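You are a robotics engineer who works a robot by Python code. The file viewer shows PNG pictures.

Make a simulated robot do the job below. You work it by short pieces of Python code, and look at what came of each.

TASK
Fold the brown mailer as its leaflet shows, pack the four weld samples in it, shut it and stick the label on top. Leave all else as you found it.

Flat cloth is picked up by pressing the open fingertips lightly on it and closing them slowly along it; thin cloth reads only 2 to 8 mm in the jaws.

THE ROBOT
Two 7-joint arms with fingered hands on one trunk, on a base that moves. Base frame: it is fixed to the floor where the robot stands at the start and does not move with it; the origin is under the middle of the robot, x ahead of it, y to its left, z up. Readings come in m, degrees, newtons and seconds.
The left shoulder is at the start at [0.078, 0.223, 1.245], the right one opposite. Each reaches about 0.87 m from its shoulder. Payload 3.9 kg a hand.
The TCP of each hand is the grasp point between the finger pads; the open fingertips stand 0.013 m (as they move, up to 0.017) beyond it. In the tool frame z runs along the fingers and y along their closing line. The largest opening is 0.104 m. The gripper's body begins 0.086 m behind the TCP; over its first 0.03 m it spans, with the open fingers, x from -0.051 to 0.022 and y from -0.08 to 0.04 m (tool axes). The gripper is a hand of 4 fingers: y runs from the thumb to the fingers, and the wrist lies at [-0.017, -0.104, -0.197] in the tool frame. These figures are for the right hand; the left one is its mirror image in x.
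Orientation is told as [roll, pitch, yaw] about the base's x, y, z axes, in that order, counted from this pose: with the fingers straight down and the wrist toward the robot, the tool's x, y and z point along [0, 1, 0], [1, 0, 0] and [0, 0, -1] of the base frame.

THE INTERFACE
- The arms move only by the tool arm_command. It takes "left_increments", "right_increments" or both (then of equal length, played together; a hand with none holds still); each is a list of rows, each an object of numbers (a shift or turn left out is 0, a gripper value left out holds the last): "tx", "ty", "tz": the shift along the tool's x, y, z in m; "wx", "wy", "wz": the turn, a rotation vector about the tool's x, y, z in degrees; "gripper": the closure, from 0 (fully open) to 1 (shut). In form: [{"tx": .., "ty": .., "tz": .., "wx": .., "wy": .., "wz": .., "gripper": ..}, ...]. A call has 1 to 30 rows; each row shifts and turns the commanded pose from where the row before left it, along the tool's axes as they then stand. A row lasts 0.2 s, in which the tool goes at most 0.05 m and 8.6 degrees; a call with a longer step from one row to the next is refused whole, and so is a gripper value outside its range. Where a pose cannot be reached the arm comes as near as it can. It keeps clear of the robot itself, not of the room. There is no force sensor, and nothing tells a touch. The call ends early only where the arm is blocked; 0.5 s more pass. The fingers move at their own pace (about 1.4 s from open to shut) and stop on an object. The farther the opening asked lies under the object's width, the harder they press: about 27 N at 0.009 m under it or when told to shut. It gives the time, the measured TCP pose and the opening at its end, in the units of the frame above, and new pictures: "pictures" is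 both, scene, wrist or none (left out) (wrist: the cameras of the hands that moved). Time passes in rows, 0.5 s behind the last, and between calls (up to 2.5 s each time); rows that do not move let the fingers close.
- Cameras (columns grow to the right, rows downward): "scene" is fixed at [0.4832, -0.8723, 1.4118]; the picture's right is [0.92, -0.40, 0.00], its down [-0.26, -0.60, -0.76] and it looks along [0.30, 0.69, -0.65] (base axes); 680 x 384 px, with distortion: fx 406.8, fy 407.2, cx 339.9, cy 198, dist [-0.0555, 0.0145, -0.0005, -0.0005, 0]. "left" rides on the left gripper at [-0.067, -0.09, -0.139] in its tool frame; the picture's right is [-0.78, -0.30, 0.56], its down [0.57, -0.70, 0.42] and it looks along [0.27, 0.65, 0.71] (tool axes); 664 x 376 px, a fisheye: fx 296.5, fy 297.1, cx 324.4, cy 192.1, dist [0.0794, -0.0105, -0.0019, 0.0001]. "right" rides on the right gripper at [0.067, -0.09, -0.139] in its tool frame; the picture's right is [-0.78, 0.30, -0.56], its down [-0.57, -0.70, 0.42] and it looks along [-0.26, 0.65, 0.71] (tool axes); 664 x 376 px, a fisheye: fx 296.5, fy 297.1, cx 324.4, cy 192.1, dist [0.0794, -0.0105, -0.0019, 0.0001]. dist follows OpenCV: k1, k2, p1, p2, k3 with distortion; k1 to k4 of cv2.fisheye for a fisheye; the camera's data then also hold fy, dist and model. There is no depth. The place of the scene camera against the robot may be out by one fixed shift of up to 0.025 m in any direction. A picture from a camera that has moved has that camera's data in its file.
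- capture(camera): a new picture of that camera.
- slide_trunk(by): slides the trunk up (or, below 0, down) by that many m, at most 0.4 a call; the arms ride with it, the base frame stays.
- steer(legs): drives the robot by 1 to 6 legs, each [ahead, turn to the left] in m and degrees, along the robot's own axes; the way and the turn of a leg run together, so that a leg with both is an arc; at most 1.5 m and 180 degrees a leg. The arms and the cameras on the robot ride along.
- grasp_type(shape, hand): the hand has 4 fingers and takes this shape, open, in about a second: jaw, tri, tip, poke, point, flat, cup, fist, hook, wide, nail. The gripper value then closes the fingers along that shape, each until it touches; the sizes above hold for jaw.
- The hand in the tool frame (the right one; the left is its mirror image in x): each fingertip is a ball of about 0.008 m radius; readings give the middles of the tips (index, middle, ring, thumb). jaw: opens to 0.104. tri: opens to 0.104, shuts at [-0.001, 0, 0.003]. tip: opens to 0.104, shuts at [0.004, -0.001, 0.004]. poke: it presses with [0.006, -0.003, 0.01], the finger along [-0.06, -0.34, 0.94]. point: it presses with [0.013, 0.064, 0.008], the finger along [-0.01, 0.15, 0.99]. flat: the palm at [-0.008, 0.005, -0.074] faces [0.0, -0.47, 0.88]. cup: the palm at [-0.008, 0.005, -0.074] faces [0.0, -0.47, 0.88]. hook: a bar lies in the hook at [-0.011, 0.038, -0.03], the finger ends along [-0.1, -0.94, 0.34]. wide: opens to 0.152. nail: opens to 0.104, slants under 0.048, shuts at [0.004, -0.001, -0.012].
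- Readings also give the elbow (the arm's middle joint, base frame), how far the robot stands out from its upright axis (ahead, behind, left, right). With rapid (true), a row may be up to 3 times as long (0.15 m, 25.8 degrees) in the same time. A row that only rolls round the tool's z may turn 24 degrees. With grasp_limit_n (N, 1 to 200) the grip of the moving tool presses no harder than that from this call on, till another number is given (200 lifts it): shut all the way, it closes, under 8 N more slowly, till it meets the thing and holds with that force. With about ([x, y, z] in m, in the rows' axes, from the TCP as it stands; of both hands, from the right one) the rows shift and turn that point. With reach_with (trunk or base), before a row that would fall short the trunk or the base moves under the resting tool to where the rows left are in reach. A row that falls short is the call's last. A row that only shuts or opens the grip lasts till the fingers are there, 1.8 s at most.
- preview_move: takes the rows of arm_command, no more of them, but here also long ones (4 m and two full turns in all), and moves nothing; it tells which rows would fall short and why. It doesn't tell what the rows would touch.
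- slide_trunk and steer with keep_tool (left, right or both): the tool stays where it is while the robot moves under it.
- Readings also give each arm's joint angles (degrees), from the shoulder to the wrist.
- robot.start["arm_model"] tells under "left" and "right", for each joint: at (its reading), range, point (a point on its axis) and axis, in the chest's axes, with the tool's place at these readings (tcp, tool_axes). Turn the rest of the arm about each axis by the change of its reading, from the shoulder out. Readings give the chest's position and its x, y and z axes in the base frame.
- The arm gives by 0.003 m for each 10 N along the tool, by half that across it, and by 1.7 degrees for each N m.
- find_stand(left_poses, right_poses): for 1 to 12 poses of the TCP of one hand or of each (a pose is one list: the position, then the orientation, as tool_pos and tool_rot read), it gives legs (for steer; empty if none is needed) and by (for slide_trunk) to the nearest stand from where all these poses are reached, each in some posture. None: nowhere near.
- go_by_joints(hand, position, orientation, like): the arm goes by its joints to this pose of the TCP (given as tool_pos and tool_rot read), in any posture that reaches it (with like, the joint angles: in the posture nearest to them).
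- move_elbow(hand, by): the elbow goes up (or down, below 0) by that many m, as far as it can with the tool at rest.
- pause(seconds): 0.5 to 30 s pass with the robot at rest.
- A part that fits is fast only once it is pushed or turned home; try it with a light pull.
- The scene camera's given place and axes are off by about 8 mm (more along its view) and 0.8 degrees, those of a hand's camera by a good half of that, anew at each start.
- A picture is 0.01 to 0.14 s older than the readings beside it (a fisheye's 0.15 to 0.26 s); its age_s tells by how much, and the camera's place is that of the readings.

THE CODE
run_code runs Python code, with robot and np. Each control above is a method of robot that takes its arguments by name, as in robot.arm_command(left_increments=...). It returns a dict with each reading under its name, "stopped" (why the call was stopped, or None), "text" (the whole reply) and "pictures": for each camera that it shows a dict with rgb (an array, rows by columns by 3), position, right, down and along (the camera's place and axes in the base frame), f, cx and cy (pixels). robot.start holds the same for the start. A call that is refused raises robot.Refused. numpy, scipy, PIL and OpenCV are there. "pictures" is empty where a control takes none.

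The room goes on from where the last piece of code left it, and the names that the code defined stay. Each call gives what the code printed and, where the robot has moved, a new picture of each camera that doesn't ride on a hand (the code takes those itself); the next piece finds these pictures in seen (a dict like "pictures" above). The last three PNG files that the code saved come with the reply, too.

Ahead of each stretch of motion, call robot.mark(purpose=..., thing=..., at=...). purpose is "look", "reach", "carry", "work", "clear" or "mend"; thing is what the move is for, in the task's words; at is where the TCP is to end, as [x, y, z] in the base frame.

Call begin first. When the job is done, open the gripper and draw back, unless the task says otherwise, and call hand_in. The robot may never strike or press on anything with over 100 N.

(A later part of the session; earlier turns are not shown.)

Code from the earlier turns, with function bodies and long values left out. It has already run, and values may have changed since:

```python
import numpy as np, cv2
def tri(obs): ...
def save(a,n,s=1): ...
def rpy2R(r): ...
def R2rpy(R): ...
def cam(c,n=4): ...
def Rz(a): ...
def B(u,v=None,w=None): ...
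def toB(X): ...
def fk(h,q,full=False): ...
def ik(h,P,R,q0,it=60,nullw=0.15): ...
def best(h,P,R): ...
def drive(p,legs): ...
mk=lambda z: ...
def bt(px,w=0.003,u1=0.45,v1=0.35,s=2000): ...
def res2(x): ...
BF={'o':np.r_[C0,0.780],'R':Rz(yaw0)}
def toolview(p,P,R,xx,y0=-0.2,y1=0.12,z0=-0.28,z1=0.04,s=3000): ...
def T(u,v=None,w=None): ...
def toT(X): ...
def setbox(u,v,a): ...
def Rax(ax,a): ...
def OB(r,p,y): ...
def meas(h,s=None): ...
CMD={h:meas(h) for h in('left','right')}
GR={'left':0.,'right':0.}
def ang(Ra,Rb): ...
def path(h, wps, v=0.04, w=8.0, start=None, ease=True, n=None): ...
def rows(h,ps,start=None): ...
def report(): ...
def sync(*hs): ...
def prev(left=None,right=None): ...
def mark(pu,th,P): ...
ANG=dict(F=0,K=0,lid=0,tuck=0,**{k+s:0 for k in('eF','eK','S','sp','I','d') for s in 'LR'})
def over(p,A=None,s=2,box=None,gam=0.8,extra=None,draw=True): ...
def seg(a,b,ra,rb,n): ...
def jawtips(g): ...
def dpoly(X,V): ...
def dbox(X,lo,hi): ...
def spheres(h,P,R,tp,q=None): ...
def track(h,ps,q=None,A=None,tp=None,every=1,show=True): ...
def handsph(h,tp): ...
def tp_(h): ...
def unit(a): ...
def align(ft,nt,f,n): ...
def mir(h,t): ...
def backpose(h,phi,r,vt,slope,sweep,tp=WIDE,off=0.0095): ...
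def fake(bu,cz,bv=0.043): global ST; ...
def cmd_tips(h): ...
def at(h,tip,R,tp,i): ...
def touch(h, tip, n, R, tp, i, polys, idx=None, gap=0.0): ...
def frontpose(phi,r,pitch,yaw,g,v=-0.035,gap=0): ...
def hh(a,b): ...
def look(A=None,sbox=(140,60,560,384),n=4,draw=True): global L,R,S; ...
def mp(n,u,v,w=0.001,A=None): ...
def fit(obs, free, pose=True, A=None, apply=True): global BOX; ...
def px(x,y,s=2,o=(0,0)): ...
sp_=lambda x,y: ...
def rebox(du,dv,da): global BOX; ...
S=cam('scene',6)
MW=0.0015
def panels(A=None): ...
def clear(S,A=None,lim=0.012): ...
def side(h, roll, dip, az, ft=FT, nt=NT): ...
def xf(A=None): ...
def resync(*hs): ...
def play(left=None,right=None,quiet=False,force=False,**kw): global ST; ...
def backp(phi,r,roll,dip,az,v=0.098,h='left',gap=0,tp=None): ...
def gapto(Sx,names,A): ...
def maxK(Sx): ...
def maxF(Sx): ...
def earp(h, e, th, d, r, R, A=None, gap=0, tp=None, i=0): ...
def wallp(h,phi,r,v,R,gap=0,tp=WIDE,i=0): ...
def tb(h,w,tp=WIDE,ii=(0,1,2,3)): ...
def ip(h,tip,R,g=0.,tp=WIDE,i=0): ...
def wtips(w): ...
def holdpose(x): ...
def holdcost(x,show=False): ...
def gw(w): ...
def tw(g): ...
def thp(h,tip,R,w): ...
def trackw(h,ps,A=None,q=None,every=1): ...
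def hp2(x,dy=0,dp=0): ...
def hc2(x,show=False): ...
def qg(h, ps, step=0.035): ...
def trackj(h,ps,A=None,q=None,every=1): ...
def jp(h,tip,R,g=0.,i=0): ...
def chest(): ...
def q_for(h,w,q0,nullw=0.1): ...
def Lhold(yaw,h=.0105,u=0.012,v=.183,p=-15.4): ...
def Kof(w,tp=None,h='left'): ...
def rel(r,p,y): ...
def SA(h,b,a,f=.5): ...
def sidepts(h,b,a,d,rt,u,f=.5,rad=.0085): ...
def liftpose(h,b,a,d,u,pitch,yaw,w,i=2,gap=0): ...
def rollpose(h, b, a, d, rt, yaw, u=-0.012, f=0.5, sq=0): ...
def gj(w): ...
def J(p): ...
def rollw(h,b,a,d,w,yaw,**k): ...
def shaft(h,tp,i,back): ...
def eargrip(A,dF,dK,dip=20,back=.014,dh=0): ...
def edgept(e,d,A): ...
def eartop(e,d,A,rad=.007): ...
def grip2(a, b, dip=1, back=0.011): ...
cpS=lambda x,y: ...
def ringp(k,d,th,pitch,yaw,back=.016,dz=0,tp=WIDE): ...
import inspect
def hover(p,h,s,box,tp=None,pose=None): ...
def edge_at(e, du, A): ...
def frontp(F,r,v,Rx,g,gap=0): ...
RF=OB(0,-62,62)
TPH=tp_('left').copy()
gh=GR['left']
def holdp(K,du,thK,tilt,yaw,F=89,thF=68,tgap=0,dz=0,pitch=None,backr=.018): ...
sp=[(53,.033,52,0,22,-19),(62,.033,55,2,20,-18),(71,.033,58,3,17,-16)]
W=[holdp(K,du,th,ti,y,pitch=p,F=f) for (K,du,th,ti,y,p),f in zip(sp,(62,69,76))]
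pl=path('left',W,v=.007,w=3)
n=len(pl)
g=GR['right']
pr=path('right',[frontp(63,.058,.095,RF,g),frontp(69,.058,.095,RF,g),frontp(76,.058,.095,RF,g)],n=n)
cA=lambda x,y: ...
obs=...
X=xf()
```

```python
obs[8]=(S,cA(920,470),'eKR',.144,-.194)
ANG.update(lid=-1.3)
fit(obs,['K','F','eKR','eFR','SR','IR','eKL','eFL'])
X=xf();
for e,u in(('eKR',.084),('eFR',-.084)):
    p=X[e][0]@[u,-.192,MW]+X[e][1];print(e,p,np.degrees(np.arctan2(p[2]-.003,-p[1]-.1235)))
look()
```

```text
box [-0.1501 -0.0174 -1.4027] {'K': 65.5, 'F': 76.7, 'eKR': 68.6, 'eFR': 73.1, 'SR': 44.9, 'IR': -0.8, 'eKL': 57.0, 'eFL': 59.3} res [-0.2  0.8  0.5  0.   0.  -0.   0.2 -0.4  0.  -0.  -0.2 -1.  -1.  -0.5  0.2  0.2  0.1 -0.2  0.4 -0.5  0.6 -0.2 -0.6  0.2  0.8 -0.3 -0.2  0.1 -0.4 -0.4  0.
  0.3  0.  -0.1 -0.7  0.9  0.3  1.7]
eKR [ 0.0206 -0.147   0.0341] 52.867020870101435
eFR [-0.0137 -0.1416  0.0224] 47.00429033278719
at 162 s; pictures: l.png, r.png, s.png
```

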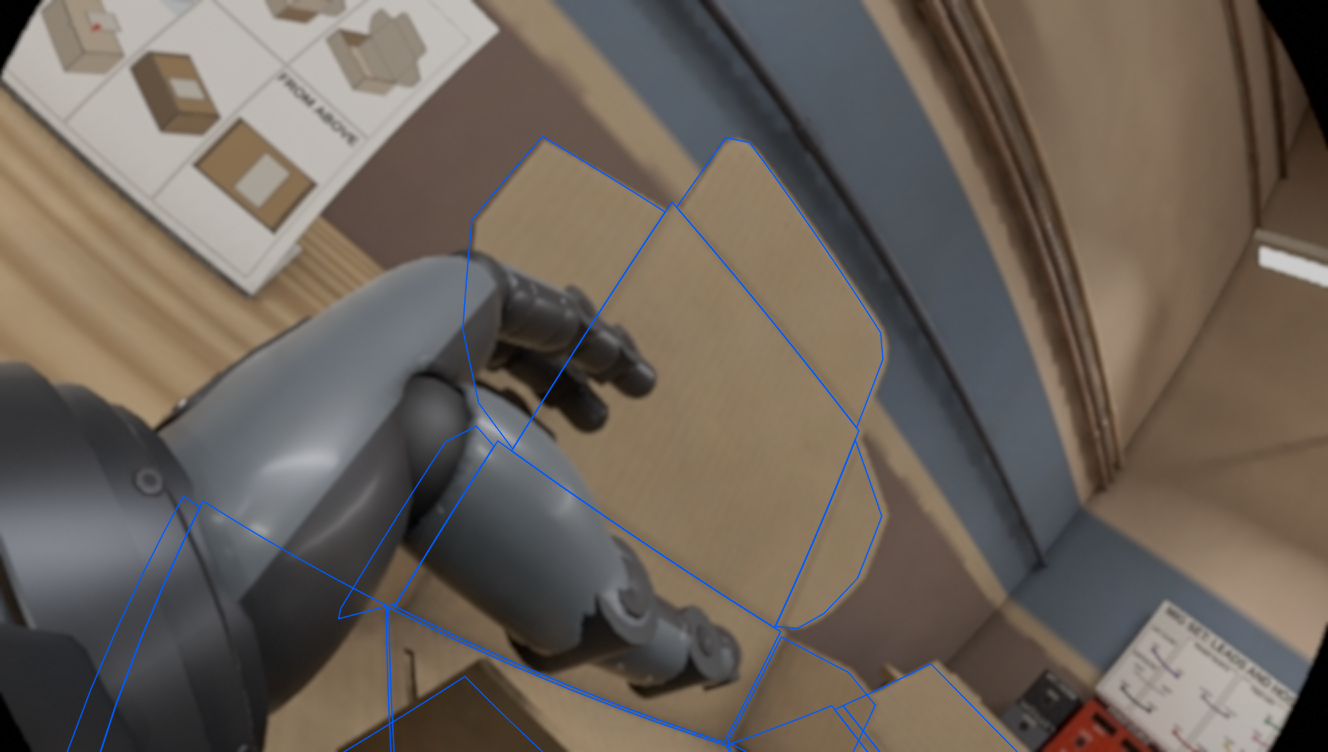

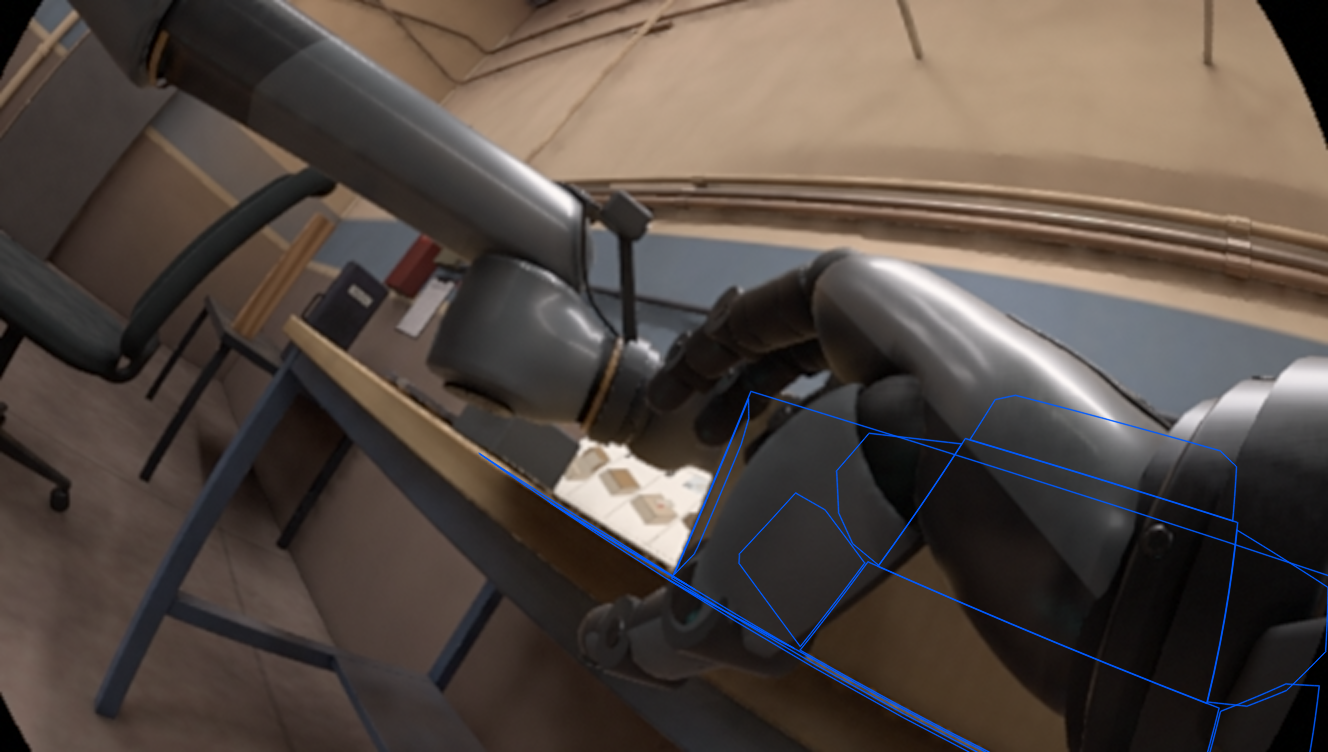

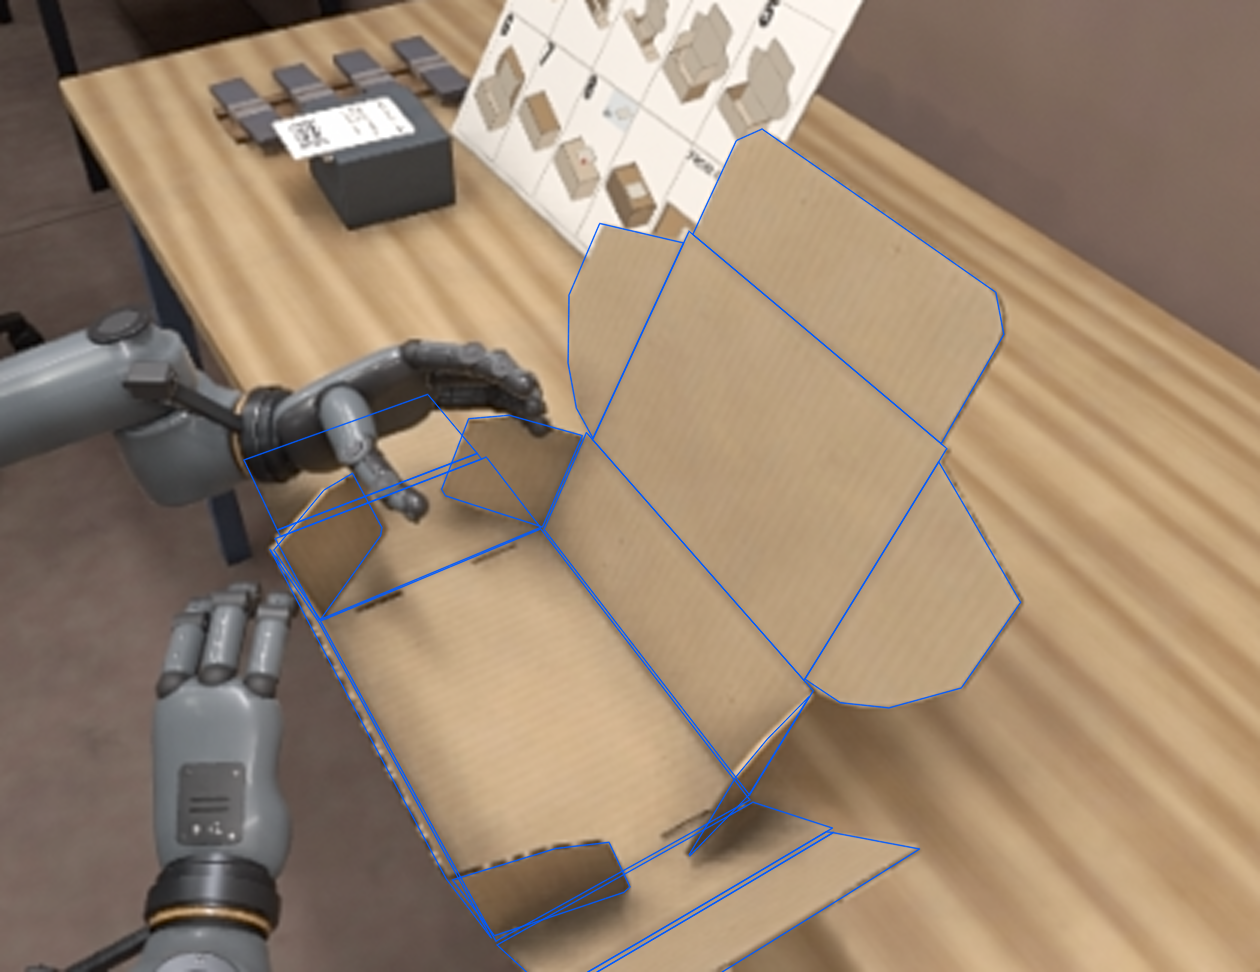

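```python
print(tp_('left')-TPH);TPH=tp_('left').copy()
P,Rm=meas('left')[:2];c=toB(P+Rm@mir('left',TPH[2]+[0,.0018,-.018]));E=np.array([edgept('eKL',x,{}) for x in np.linspace(0,.075,76)]);t=toB(P+Rm@mir('left',TPH[2]))
D=np.array([[np.linalg.norm(t+(c-t)*s-e) for e in E] for s in np.linspace(0,2,37)]);i,j=np.unravel_index(D.argmin(),D.shape);print('ring axis to edge',D.min(),'at mm from tip',i,'d',j)
```

```text
[[ 0.      0.      0.    ]
 [ 0.      0.      0.    ]
 [ 0.     -0.0003  0.0002]
 [ 0.      0.      0.    ]]
ring axis to edge 0.00466056693703887 at mm from tip 26 d 50
at 162 s; pictures: none, as the robot has not moved
```

```python
for k in(.1,.2,.3,.4):
    c=toB(P+Rm@mir('left',TPH[2]+[0,.018*k,-.018]))
    D=np.array([[np.linalg.norm(t+(c-t)*s-e) for e in E] for s in np.linspace(0,2,37)]);i,j=np.unravel_index(D.argmin(),D.shape);print(k,'ring axis to edge',D.min(),'at mm from tip',i,'d',j)
save(over(S,None,16,(290,170,350,220),draw=False,extra=np.array([P+Rm@mir('left',TPH[2]+[0,z*k,-z]) for z in(0,.012,.024) for k in(.1,.3)])),'a.png')
```

```text
0.1 ring axis to edge 0.00466056693703887 at mm from tip 26 d 50
0.2 ring axis to edge 0.006227573660571535 at mm from tip 24 d 48
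0.3 ring axis to edge 0.007523243456988243 at mm from tip 21 d 45
0.4 ring axis to edge 0.008614627181814914 at mm from tip 19 d 43
at 162 s; pictures: a.png
```

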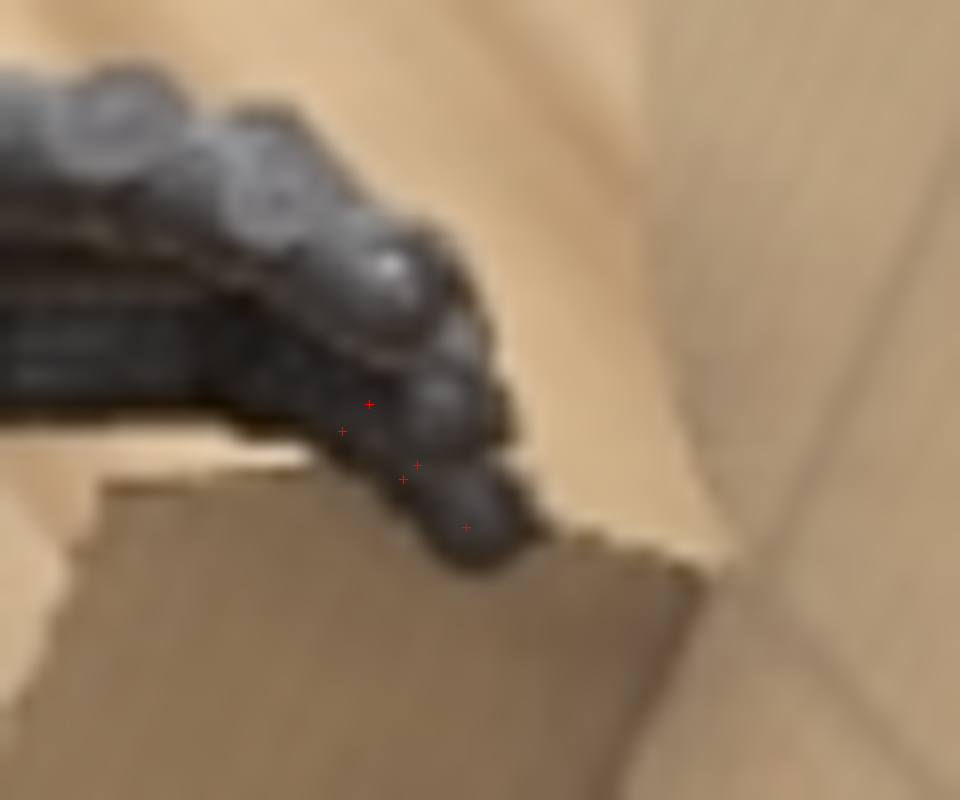

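```python
src=inspect.getsource(holdp).replace('.1*backr','.3*backr').replace('backr=.018','backr=.021');exec(src)
W=[holdp(66,.037,57,3,17,pitch=-16,F=77,thF=59),holdp(74,.036,60,4,15,pitch=-15.5,F=83,thF=59)]
print(np.round(toB(CMD['left'][0]),4),[np.round(toB(x[0]),4) for x in W])
pl=path('left',W[1:],v=.005,w=3);n=len(pl);pr=path('right',[frontp(83,.058,.095,RF,GR['right'])],n=n)
trackw('left',pl[-1:],{'K':74,'F':83});play(pl,pr);ANG.update(K=74,F=83,eKL=60);look();save(over(S,None,8,(270,260,460,384)),'b.png')
```

```text
K 66 pitch -16.0 thumb gap 0.0133 at 54 mm from tip, d=66 ring c [0.081 0.144 0.094]
   K 74 pitch -15.5 thumb gap 0.0074 at 54 mm from tip, d=51 ring c [0.069 0.141 0.093]
[0.0277 0.1084 0.1126] [array([0.0268, 0.1087, 0.1129]), array([0.0138, 0.1081, 0.1128])]
0 [[0.057, 0.116, 0.137], [0.069, 0.12, 0.093], [-0.032, 0.094, 0.1]] [-24.  12. -10. 124. 109. -31. -14.] e0.000 m19 eFL:0(#41) eKL:-4(#30)
left B [0.0144 0.1074 0.1143] err mm [ 0.6 -0.7  1.5] deg 0.8 w 0.0805 q [-24.4, 13.2, -9.8, 124.2, 110.0, -30.4, -15.6]
right B [-0.1367  0.0918  0.0226] err mm [-1.1 -1.9  0.3] deg 0.2 w 0.067 q [-39.4, 14.1, -22.6, 127.9, 105.6, -47.6, -102.8]
at 163 s; pictures: scene, r.png, s.png, b.png
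```

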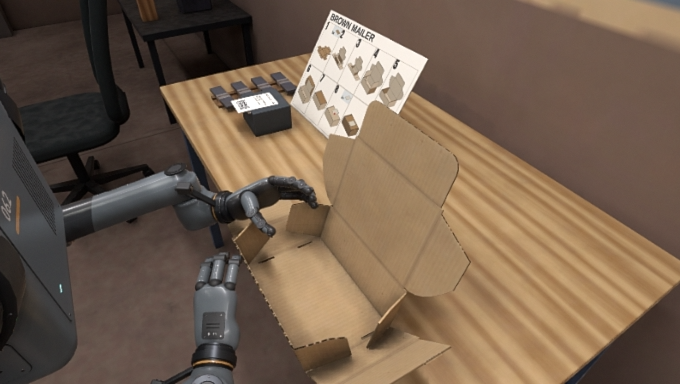

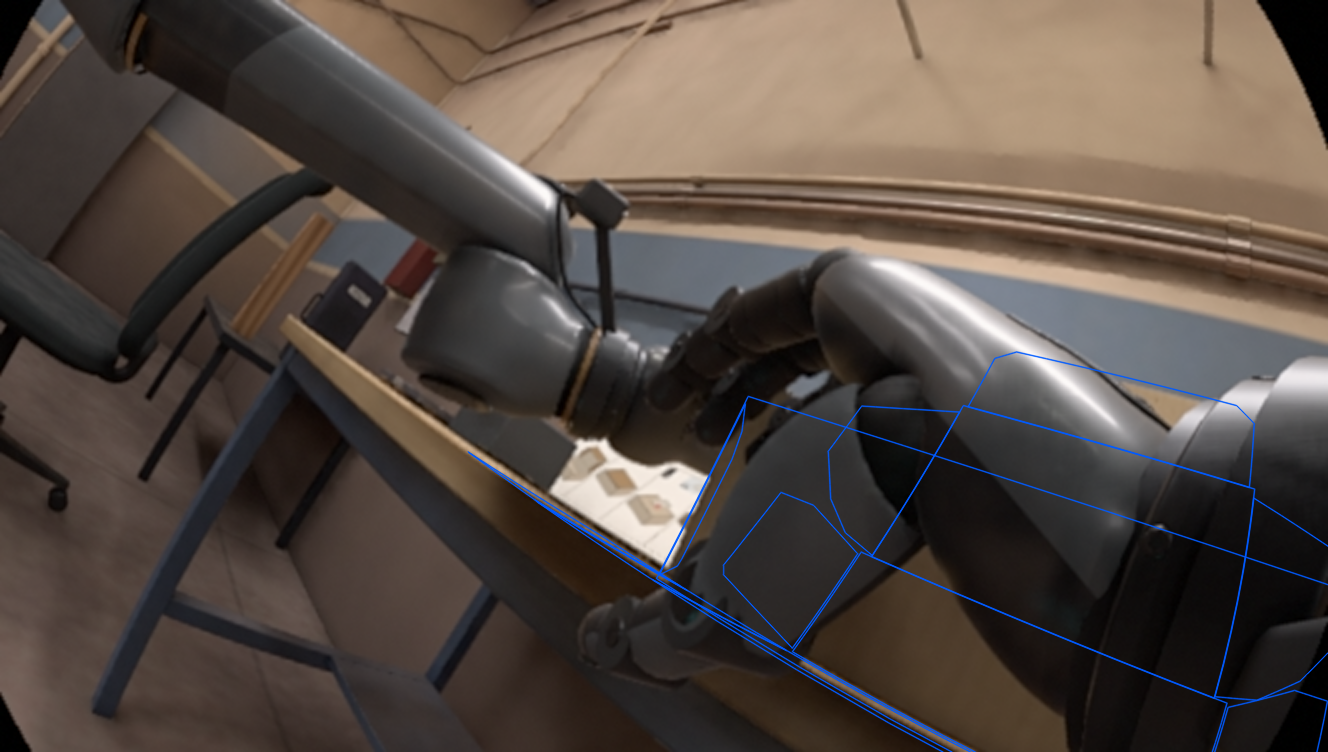

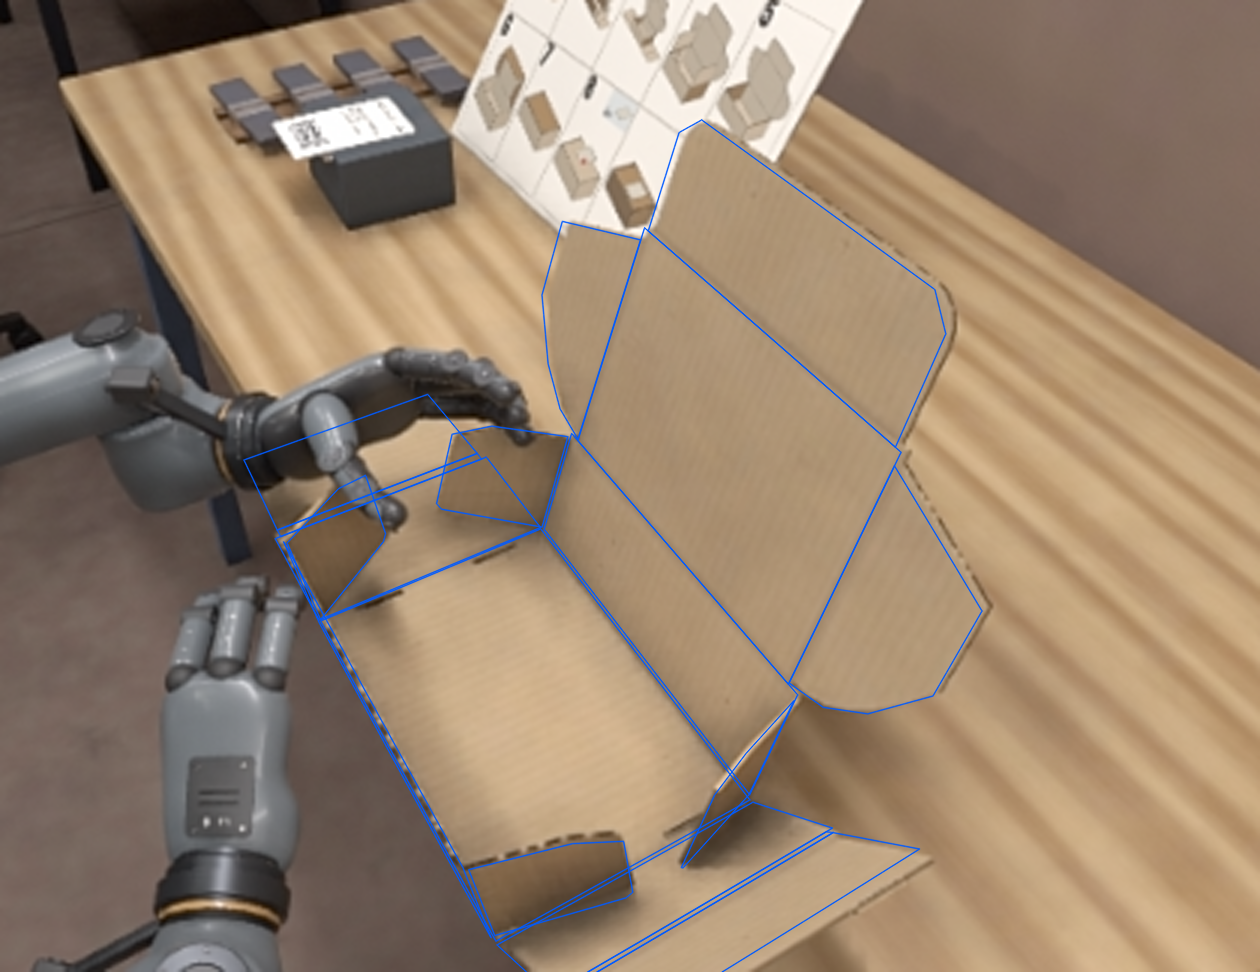

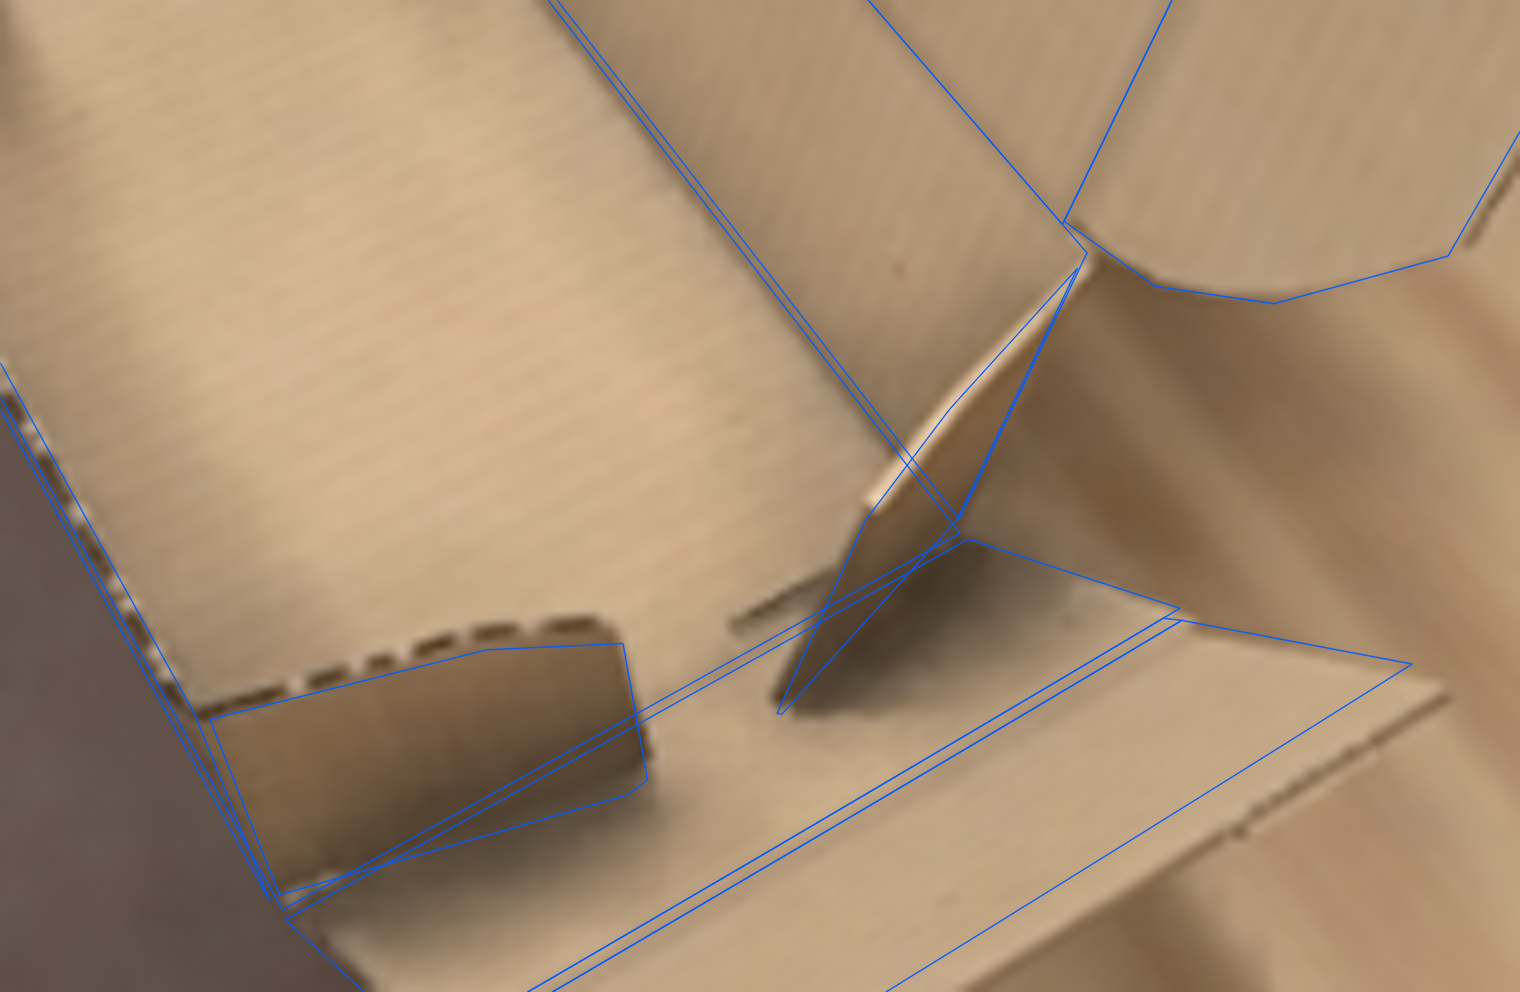

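```python
save(over(S,None,8,(210,160,360,270)),'c.png')
obs=[(S,sp_(357,610),'floor',-.0585,.1167),(S,sp_(402,593),'floor',-.0255,.1167),(S,sp_(474,563),'floor',.0255,.1167),(S,sp_(516,546),'floor',.0585,.1167),(S,cA(733,628),'floor',.0255,-.1167),
(S,cA(1095,255),'K',.162,-.12),(S,cA(197,718),'F',-.162,-.12),(S,cA(872,505),'eKR',.144,-.194),(S,cA(778,700),'eKR',.084,-.192),(S,cA(608,622),'eFR',-.144,-.194),(S,cA(650,760),'eFR',-.084,-.192),
(S,cA(1450,693),'IR',.074,-.293),(S,sp_(452,434),'eKL',.144,.194),(S,sp_(992,605),'dR',.282,-.186),(S,sp_(563,222),'dL',.282,.186)]
fit(obs,['K','F','eKR','eFR','SR','eKL'])
def earang():
    X=xf()
    for e,u in(('eKR',.084),('eFR',-.084)):
        p=X[e][0]@[u,-.192,MW]+X[e][1];print(e,p,np.degrees(np.arctan2(p[2]-.003,-p[1]-.1235)))
earang()
```

```text
box [-0.1488 -0.0181 -0.9109] {'K': 73.2, 'F': 80.5, 'eKR': 70.2, 'eFR': 75.7, 'SR': 42.3, 'eKL': 60.8} res [-0.2  1.2  0.4  0.1 -0.3  0.2  0.1 -0.3  0.6  0.1  0.3 -1.1 -0.3  0.8 -0.  -0.4  0.6 -0.3  1.  -0.1 -0.8 -0.  -0.8  0.3  0.4  0.  -1.1  0.4  0.4 -0.5]
eKR [ 0.0163 -0.1451  0.0261] 46.85965117017696
eFR [-0.0117 -0.1385  0.0181] 45.205037490470836
at 163 s; pictures: c.png
```

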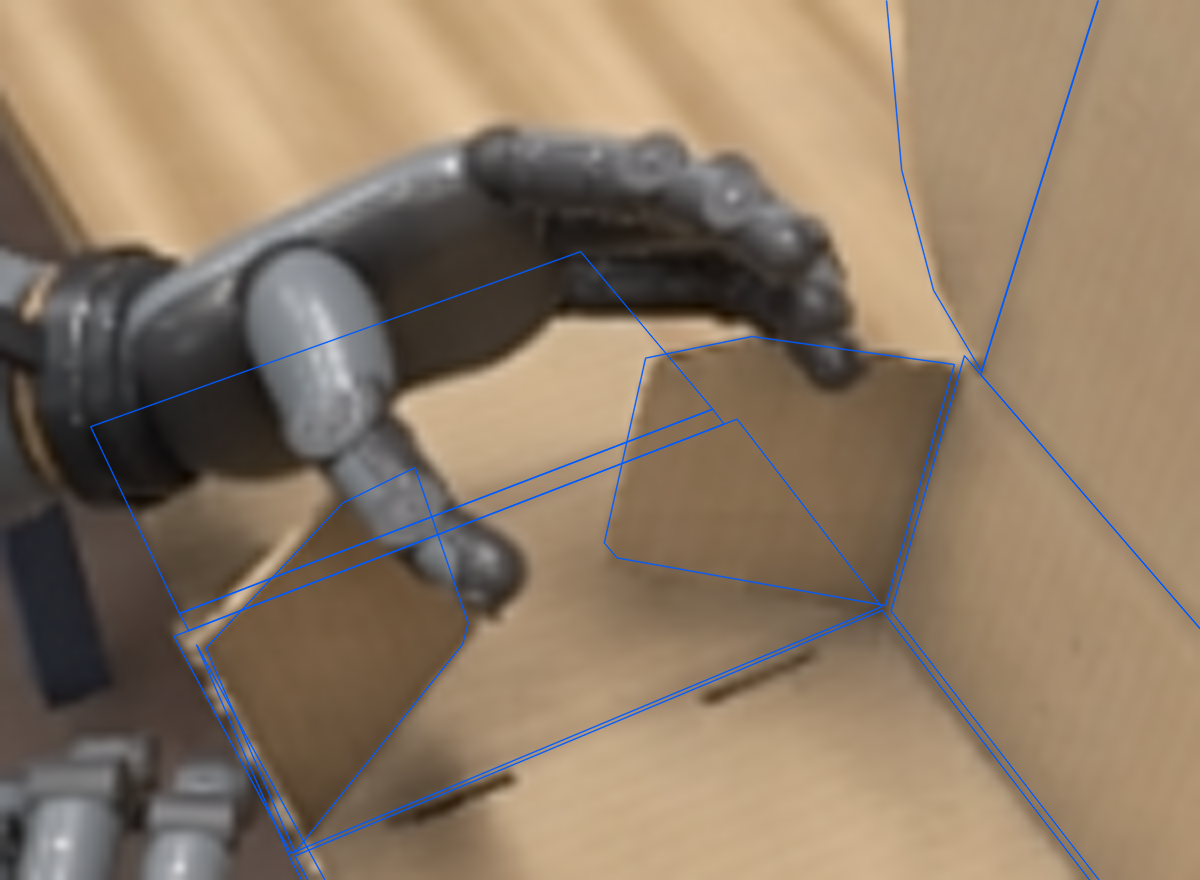

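```python
print(np.round(toB(CMD['left'][0]),4))
W=[holdp(80,.036,62,5,12,pitch=-16,F=87,thF=58),holdp(80,.036,62,5,11,F=87,thF=58,tgap=-.0005)]
print([np.round(toB(x[0]),4) for x in W])
pl1=path('left',W[:1],v=.005,w=3);n=len(pl1);pr=path('right',[frontp(88.5,.058,.095,RF,GR['right'])],n=n)
pl=pl1+path('left',W[1:],v=.004,w=2,start=pl1[-1]);print(n,len(pl))
trackw('left',pl[-1:],{'K':80,'F':87});print(np.round(toB(CMD['right'][0]),4),np.round(toB(pr[-1][0]),4))
```

```text
[0.0134 0.1086 0.1128]
   K 80 pitch -16.0 thumb gap 0.0063 at 47 mm from tip, d=43 ring c [0.06  0.139 0.092]
   K 80 pitch -19.8 thumb gap -0.0006 at 44 mm from tip, d=42 ring c [0.06  0.139 0.092]
[array([0.0024, 0.1099, 0.1109]), array([0.0008, 0.1107, 0.1068])]
4 7
0 [[0.043, 0.116, 0.134], [0.058, 0.119, 0.092], [-0.044, 0.101, 0.09]] [-24.   9.  -6. 120. 114. -42. -22.] e0.000 m23 eFL:-10(#42) eKL:-4(#31) IL:10(#48)
[-0.1361  0.0955  0.0223] [-0.1302  0.094   0.0236]
at 163 s; pictures: none, as the robot has not moved
```

```python
W=[holdp(80,.036,62,4,10,pitch=-16,F=87,thF=58),holdp(80,.036,62,4,8,F=87,thF=58,tgap=0)]
pl1=path('left',W[:1],v=.005,w=3);n=len(pl1);pr=path('right',[frontp(88.5,.058,.095,RF,GR['right'])],n=n)
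pl=pl1+path('left',W[1:],v=.004,w=2,start=pl1[-1])
trackw('left',pl[-1:],{'K':80,'F':87})
play(pl,pr);ANG.update(K=80,F=87,eKL=62,eFL=58);look();save(over(S,None,8,(270,260,460,384)),'b.png');save(over(S,None,8,(210,160,360,270)),'c.png')
```

```text
K 80 pitch -16.0 thumb gap 0.0069 at 44 mm from tip, d=43 ring c [0.06  0.139 0.092]
   K 80 pitch -19.8 thumb gap -0.0000 at 39 mm from tip, d=43 ring c [0.06  0.139 0.092]
0 [[0.042, 0.116, 0.134], [0.057, 0.119, 0.091], [-0.046, 0.105, 0.09]] [-23.  11.  -5. 120. 114. -43. -20.] e0.000 m24 eFL:-8(#42) eKL:-4(#31) IL:9(#49)
left B [-0.0018  0.1122  0.1077] err mm [-1.3 -1.   1.2] deg 0.4 w 0.0816 q [-22.8, 13.1, -6.0, 120.4, 115.4, -41.4, -20.3]
right B [-0.1286  0.0945  0.0233] err mm [ 1.6  0.5 -0.3] deg 0.2 w 0.067 q [-38.2, 14.0, -22.3, 127.5, 105.3, -47.4, -101.8]
at 165 s; pictures: scene, s.png, b.png, c.png
```

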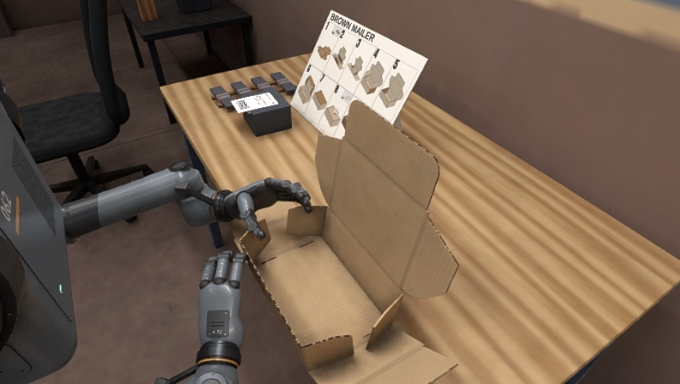

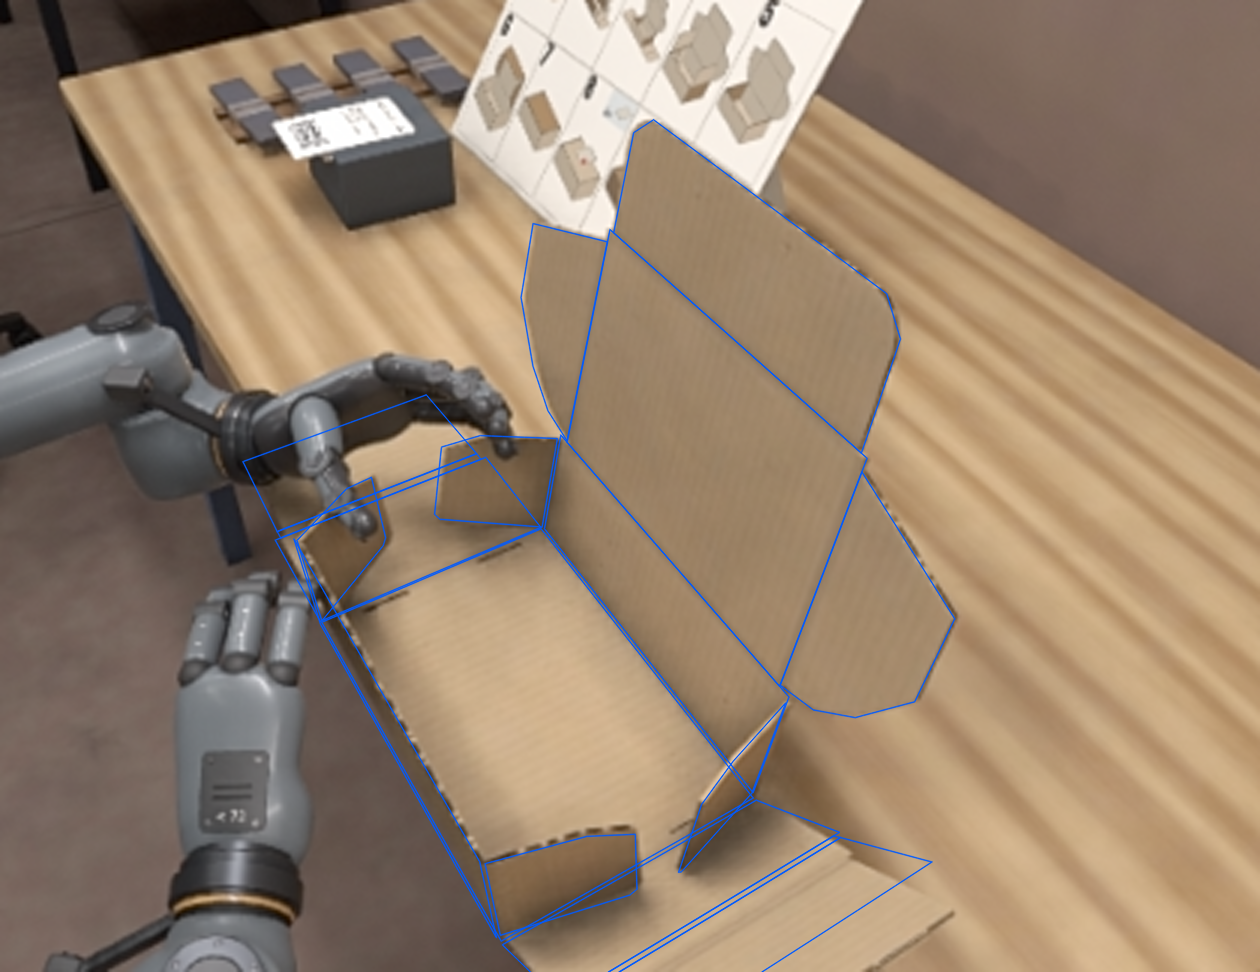

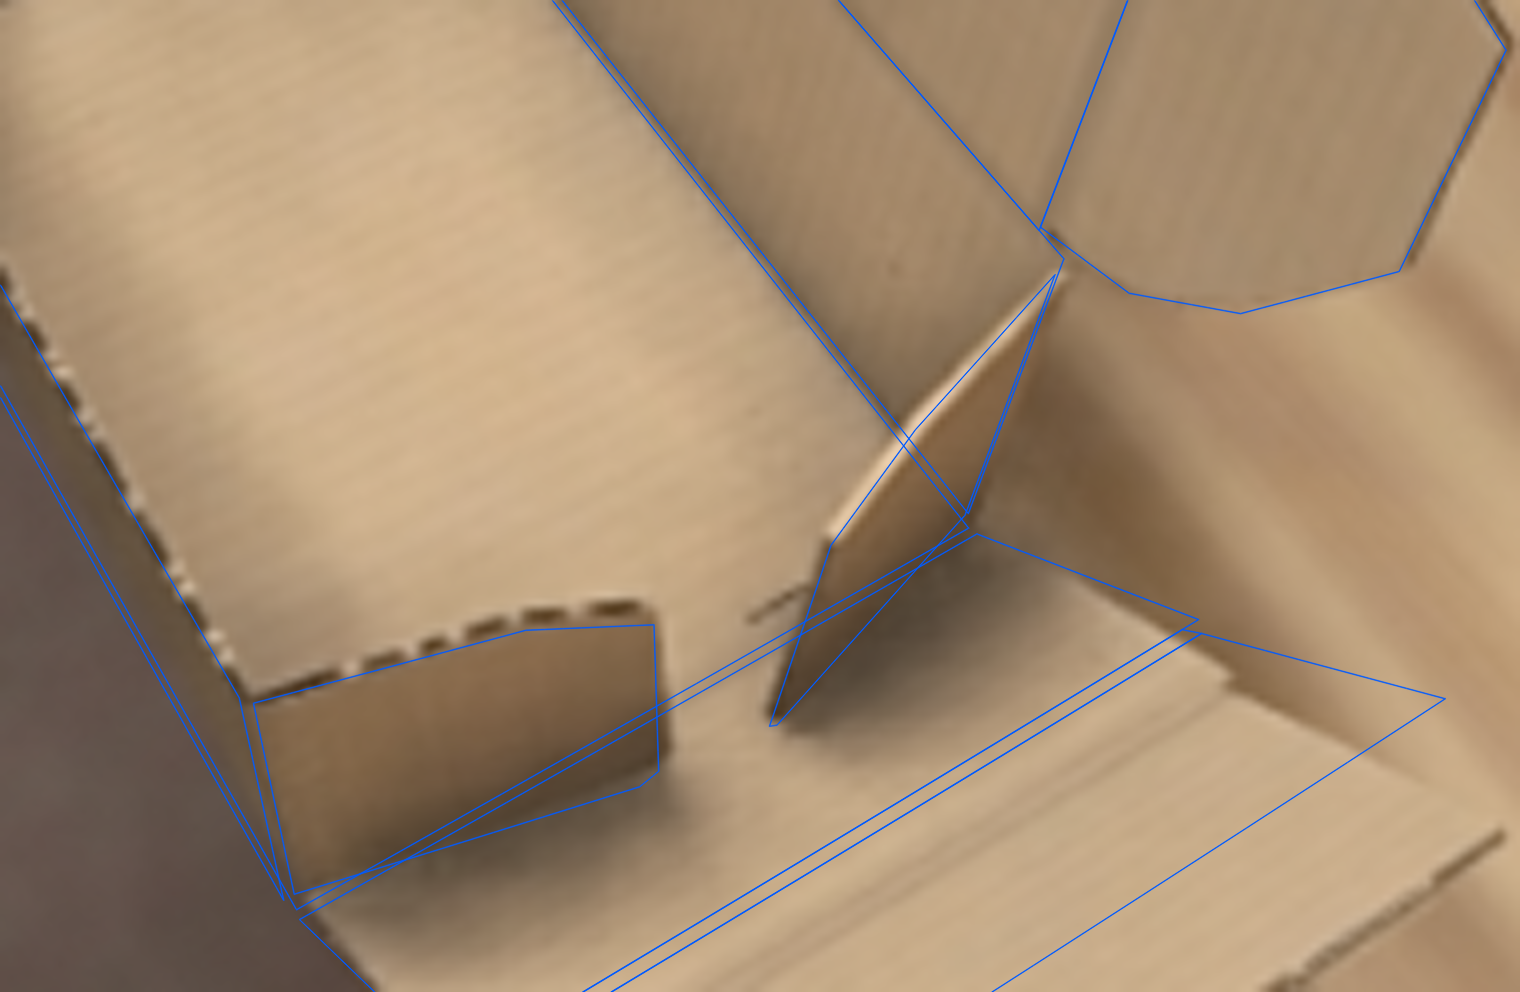

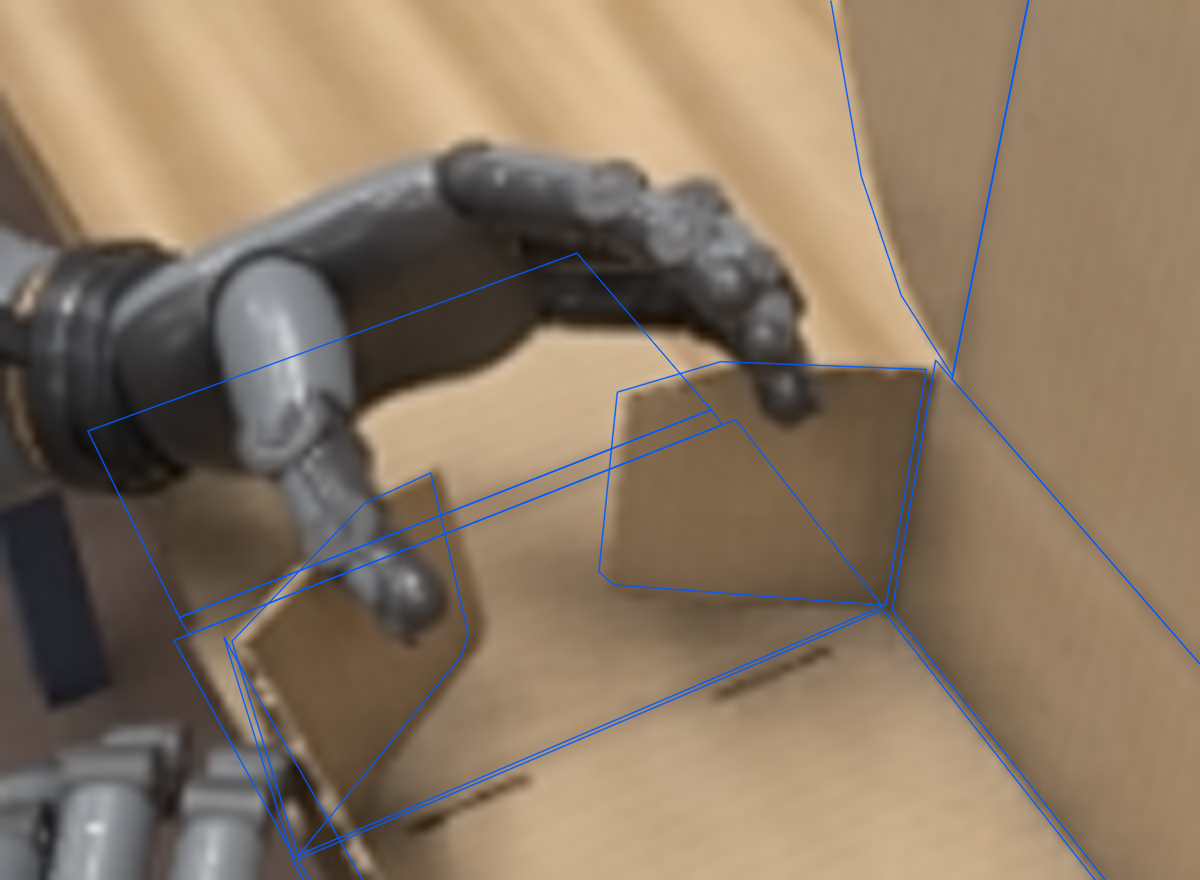

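```python
obs=[(S,cpS(410,830),'floor',-.0585,.1167),(S,cpS(528,778),'floor',-.0255,.1167),(S,cpS(717,697),'floor',.0255,.1167),(S,cpS(830,651),'floor',.0585,.1167),(S,cA(748,622),'floor',.0255,-.1167),
(S,cA(1070,262),'K',.162,-.12),(S,cA(245,702),'F',-.162,-.12),(S,cpS(232,640),'F',-.162,.12),(S,cA(832,540),'eKR',.144,-.194),(S,cA(772,718),'eKR',.084,-.192),(S,cA(650,605),'eFR',-.144,-.194),(S,cA(670,755),'eFR',-.084,-.192),
(S,cA(1505,832),'IR',.074,-.293),(S,cA(1235,675),'SR',.081,-.206),(S,cpS(627,395),'eKL',.144,.194),(S,cpS(438,468),'eFL',-.144,.194),(S,cpS(485,625),'eFL',-.086,.194),(S,sp_(957,616),'dR',.282,-.186),(S,sp_(535,222),'dL',.282,.186)]
fit(obs,['K','F','eKR','eFR','SR','eKL','eFL']);earang()
def holdstate():
    P,Rm=meas('left')[:2];tp=tp_('left')
    for e,i,dv in(('eKL',2,[0,.3*.054,-.054]),('eFL',3,[.004,.006,-.054])):
        t=toB(P+Rm@mir('left',tp[i]));c=toB(P+Rm@mir('left',tp[i]+dv));E=np.array([edgept(e,x,{}) for x in np.linspace(0,.075,76)])
        D=np.array([[np.linalg.norm(t+(c-t)*s-x) for x in E] for s in np.linspace(0,1,55)]);a,j=np.unravel_index(D.argmin(),D.shape);print(e,'axis to edge %.4f'%D.min(),'at mm from tip',a,'d',j)
holdstate()
```

```text
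box [-0.1454 -0.0189 -1.0101] {'K': 80.7, 'F': 84.7, 'eKR': 71.7, 'eFR': 77.3, 'SR': 33.4, 'eKL': 62.7, 'eFL': 58.7} res [-0.5  0.3  0.4  0.2 -0.1  0.4  0.2 -0.   0.6  0.2  0.4 -0.7 -0.3 -0.3 -0.5 -0.3 -0.  -0.5  0.7 -0.3  0.5  0.2 -1.3  0.1  0.4  0.1 -0.5 -0.4  0.2  0.   0.1
 -0.1 -0.1  0.  -0.2  0.9 -0.1  0.2]
eKR [ 0.0131 -0.1433  0.0176] 36.429875072997156
eFR [-0.0102 -0.1365  0.013 ] 37.48722959277429
eKL axis to edge 0.0086 at mm from tip 22 d 46
eFL axis to edge 0.0125 at mm from tip 37 d 41
at 165 s; pictures: none, as the robot has not moved
```

```python
AU={'K':87,'F':88,'eKR':89,'eFR':89}
def rp2(h,b,a,d,rt,yaw,u=-.012,f=.5):
    p=rollpose(h,b,a,d,rt,yaw,u,f);return p
q=np.array([-10,36,20,98,135,-86,-81.])
for yaw in(80,88):
  print('yaw',yaw);q=np.array([-10,36,20,98,135,-86,-81.])
  for a,d,rt in((20,.04,.055),(45,.045,.05),(70,.05,.05),(90,.05,.048),(110,.05,.045),(135,.05,.042),(160,.05,.04),(178,.05,.04)):
    p=rp2('right',90,a,d,rt,yaw);print(a,'w %.3f'%p[2],np.round(R2rpy(BF['R'].T@p[1])),end=' ')
    q=trackj('right',[J(p)],{**AU,**SA('right',90,a)},q)
```

```text
yaw 80
20 w 0.060 [  0. -81.  80.] 0 [[-0.012, -0.118, 0.133], [0.029, -0.129, 0.134], [-0.005, -0.134, 0.058]] [ -2.  18.  15.  89. 137. -94. -85.] e0.000 m21 eFR:4(#46) eKR:9(#46) SR:0(#46) IR:0(#7) table:-24(#49)
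45 w 0.068 [  0. -67.  80.] 0 [[-0.012, -0.097, 0.13], [0.03, -0.108, 0.131], [-0.008, -0.133, 0.053]] [ -4.  22.  13. 101. 126. -87. -80.] e0.000 m27 eFR:3(#46) eKR:11(#46) SR:0(#46) IR:0(#7)
70 w 0.068 [  0. -50.  80.] 0 [[-0.012, -0.077, 0.116], [0.03, -0.087, 0.119], [-0.012, -0.133, 0.053]] [ -6.  29.   9. 112. 115. -80. -72.] e0.000 m32 eFR:3(#46) SR:0(#46) IR:0(#7)
90 w 0.062 [  0. -39.  80.] 0 [[-0.012, -0.07, 0.099], [0.03, -0.08, 0.102], [-0.013, -0.133, 0.051]] [ -5.  35.   4. 117. 107. -76. -65.] e0.000 m26 eFR:3(#46) SR:0(#46) IR:0(#7)
110 w 0.055 [ -0. -29.  80.] 0 [[-0.012, -0.069, 0.08], [0.029, -0.079, 0.084], [-0.014, -0.134, 0.048]] [ -3.  40.  -1. 121.  99. -73. -59.] e0.000 m22 eFR:3(#46) SR:0(#46) IR:-1(#20)
135 w 0.041 [  0. -16.  80.] 0 [[-0.012, -0.077, 0.059], [0.028, -0.085, 0.063], [-0.013, -0.133, 0.045]] [  1.  48.  -8. 125.  89. -72. -49.] e0.000 m19 eFR:3(#46) SR:0(#46) IR:-3(#33)
160 w 0.023 [-0. -2. 80.] 0 [[-0.012, -0.093, 0.043], [0.027, -0.1, 0.047], [-0.011, -0.133, 0.043]] [  8.  54. -18. 127.  80. -74. -38.] e0.000 m17 eFR:3(#46) SR:0(#46) spR:9(#42) IR:-5(#33)
178 w 0.009 [-0. 13. 80.] 0 [[-0.012, -0.108, 0.036], [0.025, -0.113, 0.04], [-0.009, -0.134, 0.043]] [ 20.  58. -31. 127.  72. -79. -27.] e0.000 m16 eFR:3(#46) eKR:0(#33) SR:0(#46) spR:3(#42) IR:-6(#33)
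yaw 88
20 w 0.060 [  0. -80.  88.] 0 [[-0.012, -0.118, 0.133], [0.031, -0.124, 0.134], [-0.003, -0.134, 0.058]] [  4.  22.  12.  83. 138. -99. -83.] e0.000 m15 eFR:4(#46) eKR:8(#46) SR:0(#46) IR:0(#7) table:-21(#49)
45 w 0.069 [  0. -66.  88.] 0 [[-0.012, -0.097, 0.13], [0.031, -0.102, 0.131], [-0.003, -0.133, 0.053]] [  2.  26.  10.  94. 129. -93. -79.] e0.000 m21 eFR:4(#46) eKR:8(#46) SR:0(#46) IR:0(#7)
70 w 0.068 [  0. -50.  88.] 0 [[-0.012, -0.077, 0.116], [0.031, -0.081, 0.119], [-0.004, -0.133, 0.053]] [  1.  32.   6. 105. 119. -86. -73.] e0.000 m28 eFR:4(#46) eKR:8(#46) SR:0(#46) IR:0(#7)
90 w 0.063 [  0. -39.  88.] 0 [[-0.012, -0.07, 0.099], [0.031, -0.074, 0.102], [-0.004, -0.133, 0.051]] [  1.  37.   1. 111. 112. -82. -69.] e0.000 m33 eFR:4(#46) eKR:8(#46) SR:0(#46) IR:0(#7)
110 w 0.055 [  0. -29.  88.] 0 [[-0.012, -0.069, 0.08], [0.03, -0.073, 0.084], [-0.005, -0.134, 0.048]] [  3.  43.  -3. 115. 105. -79. -63.] e0.000 m28 eFR:3(#46) eKR:9(#46) SR:0(#46) IR:0(#20)
135 w 0.041 [  0. -16.  88.] 0 [[-0.012, -0.077, 0.059], [0.029, -0.08, 0.063], [-0.005, -0.133, 0.045]] [  6.  49. -11. 120.  96. -76. -55.] e0.000 m24 eFR:3(#46) eKR:9(#46) SR:0(#46) IR:0(#20)
160 w 0.023 [ 0. -2. 88.] 0 [[-0.012, -0.093, 0.043], [0.027, -0.094, 0.047], [-0.005, -0.133, 0.043]] [ 13.  56. -20. 123.  86. -76. -45.] e0.000 m20 eFR:3(#46) eKR:9(#46) SR:0(#46) spR:9(#42) IR:-1(#20)
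178 w 0.010 [ 0. 13. 88.] 0 [[-0.012, -0.108, 0.036], [0.026, -0.108, 0.04], [-0.005, -0.134, 0.043]] [ 23.  59. -32. 126.  77. -79. -35.] e0.000 m18 eFR:3(#46) eKR:5(#33) SR:0(#46) spR:2(#42) IR:-1(#20)
at 165 s; pictures: none, as the robot has not moved
```

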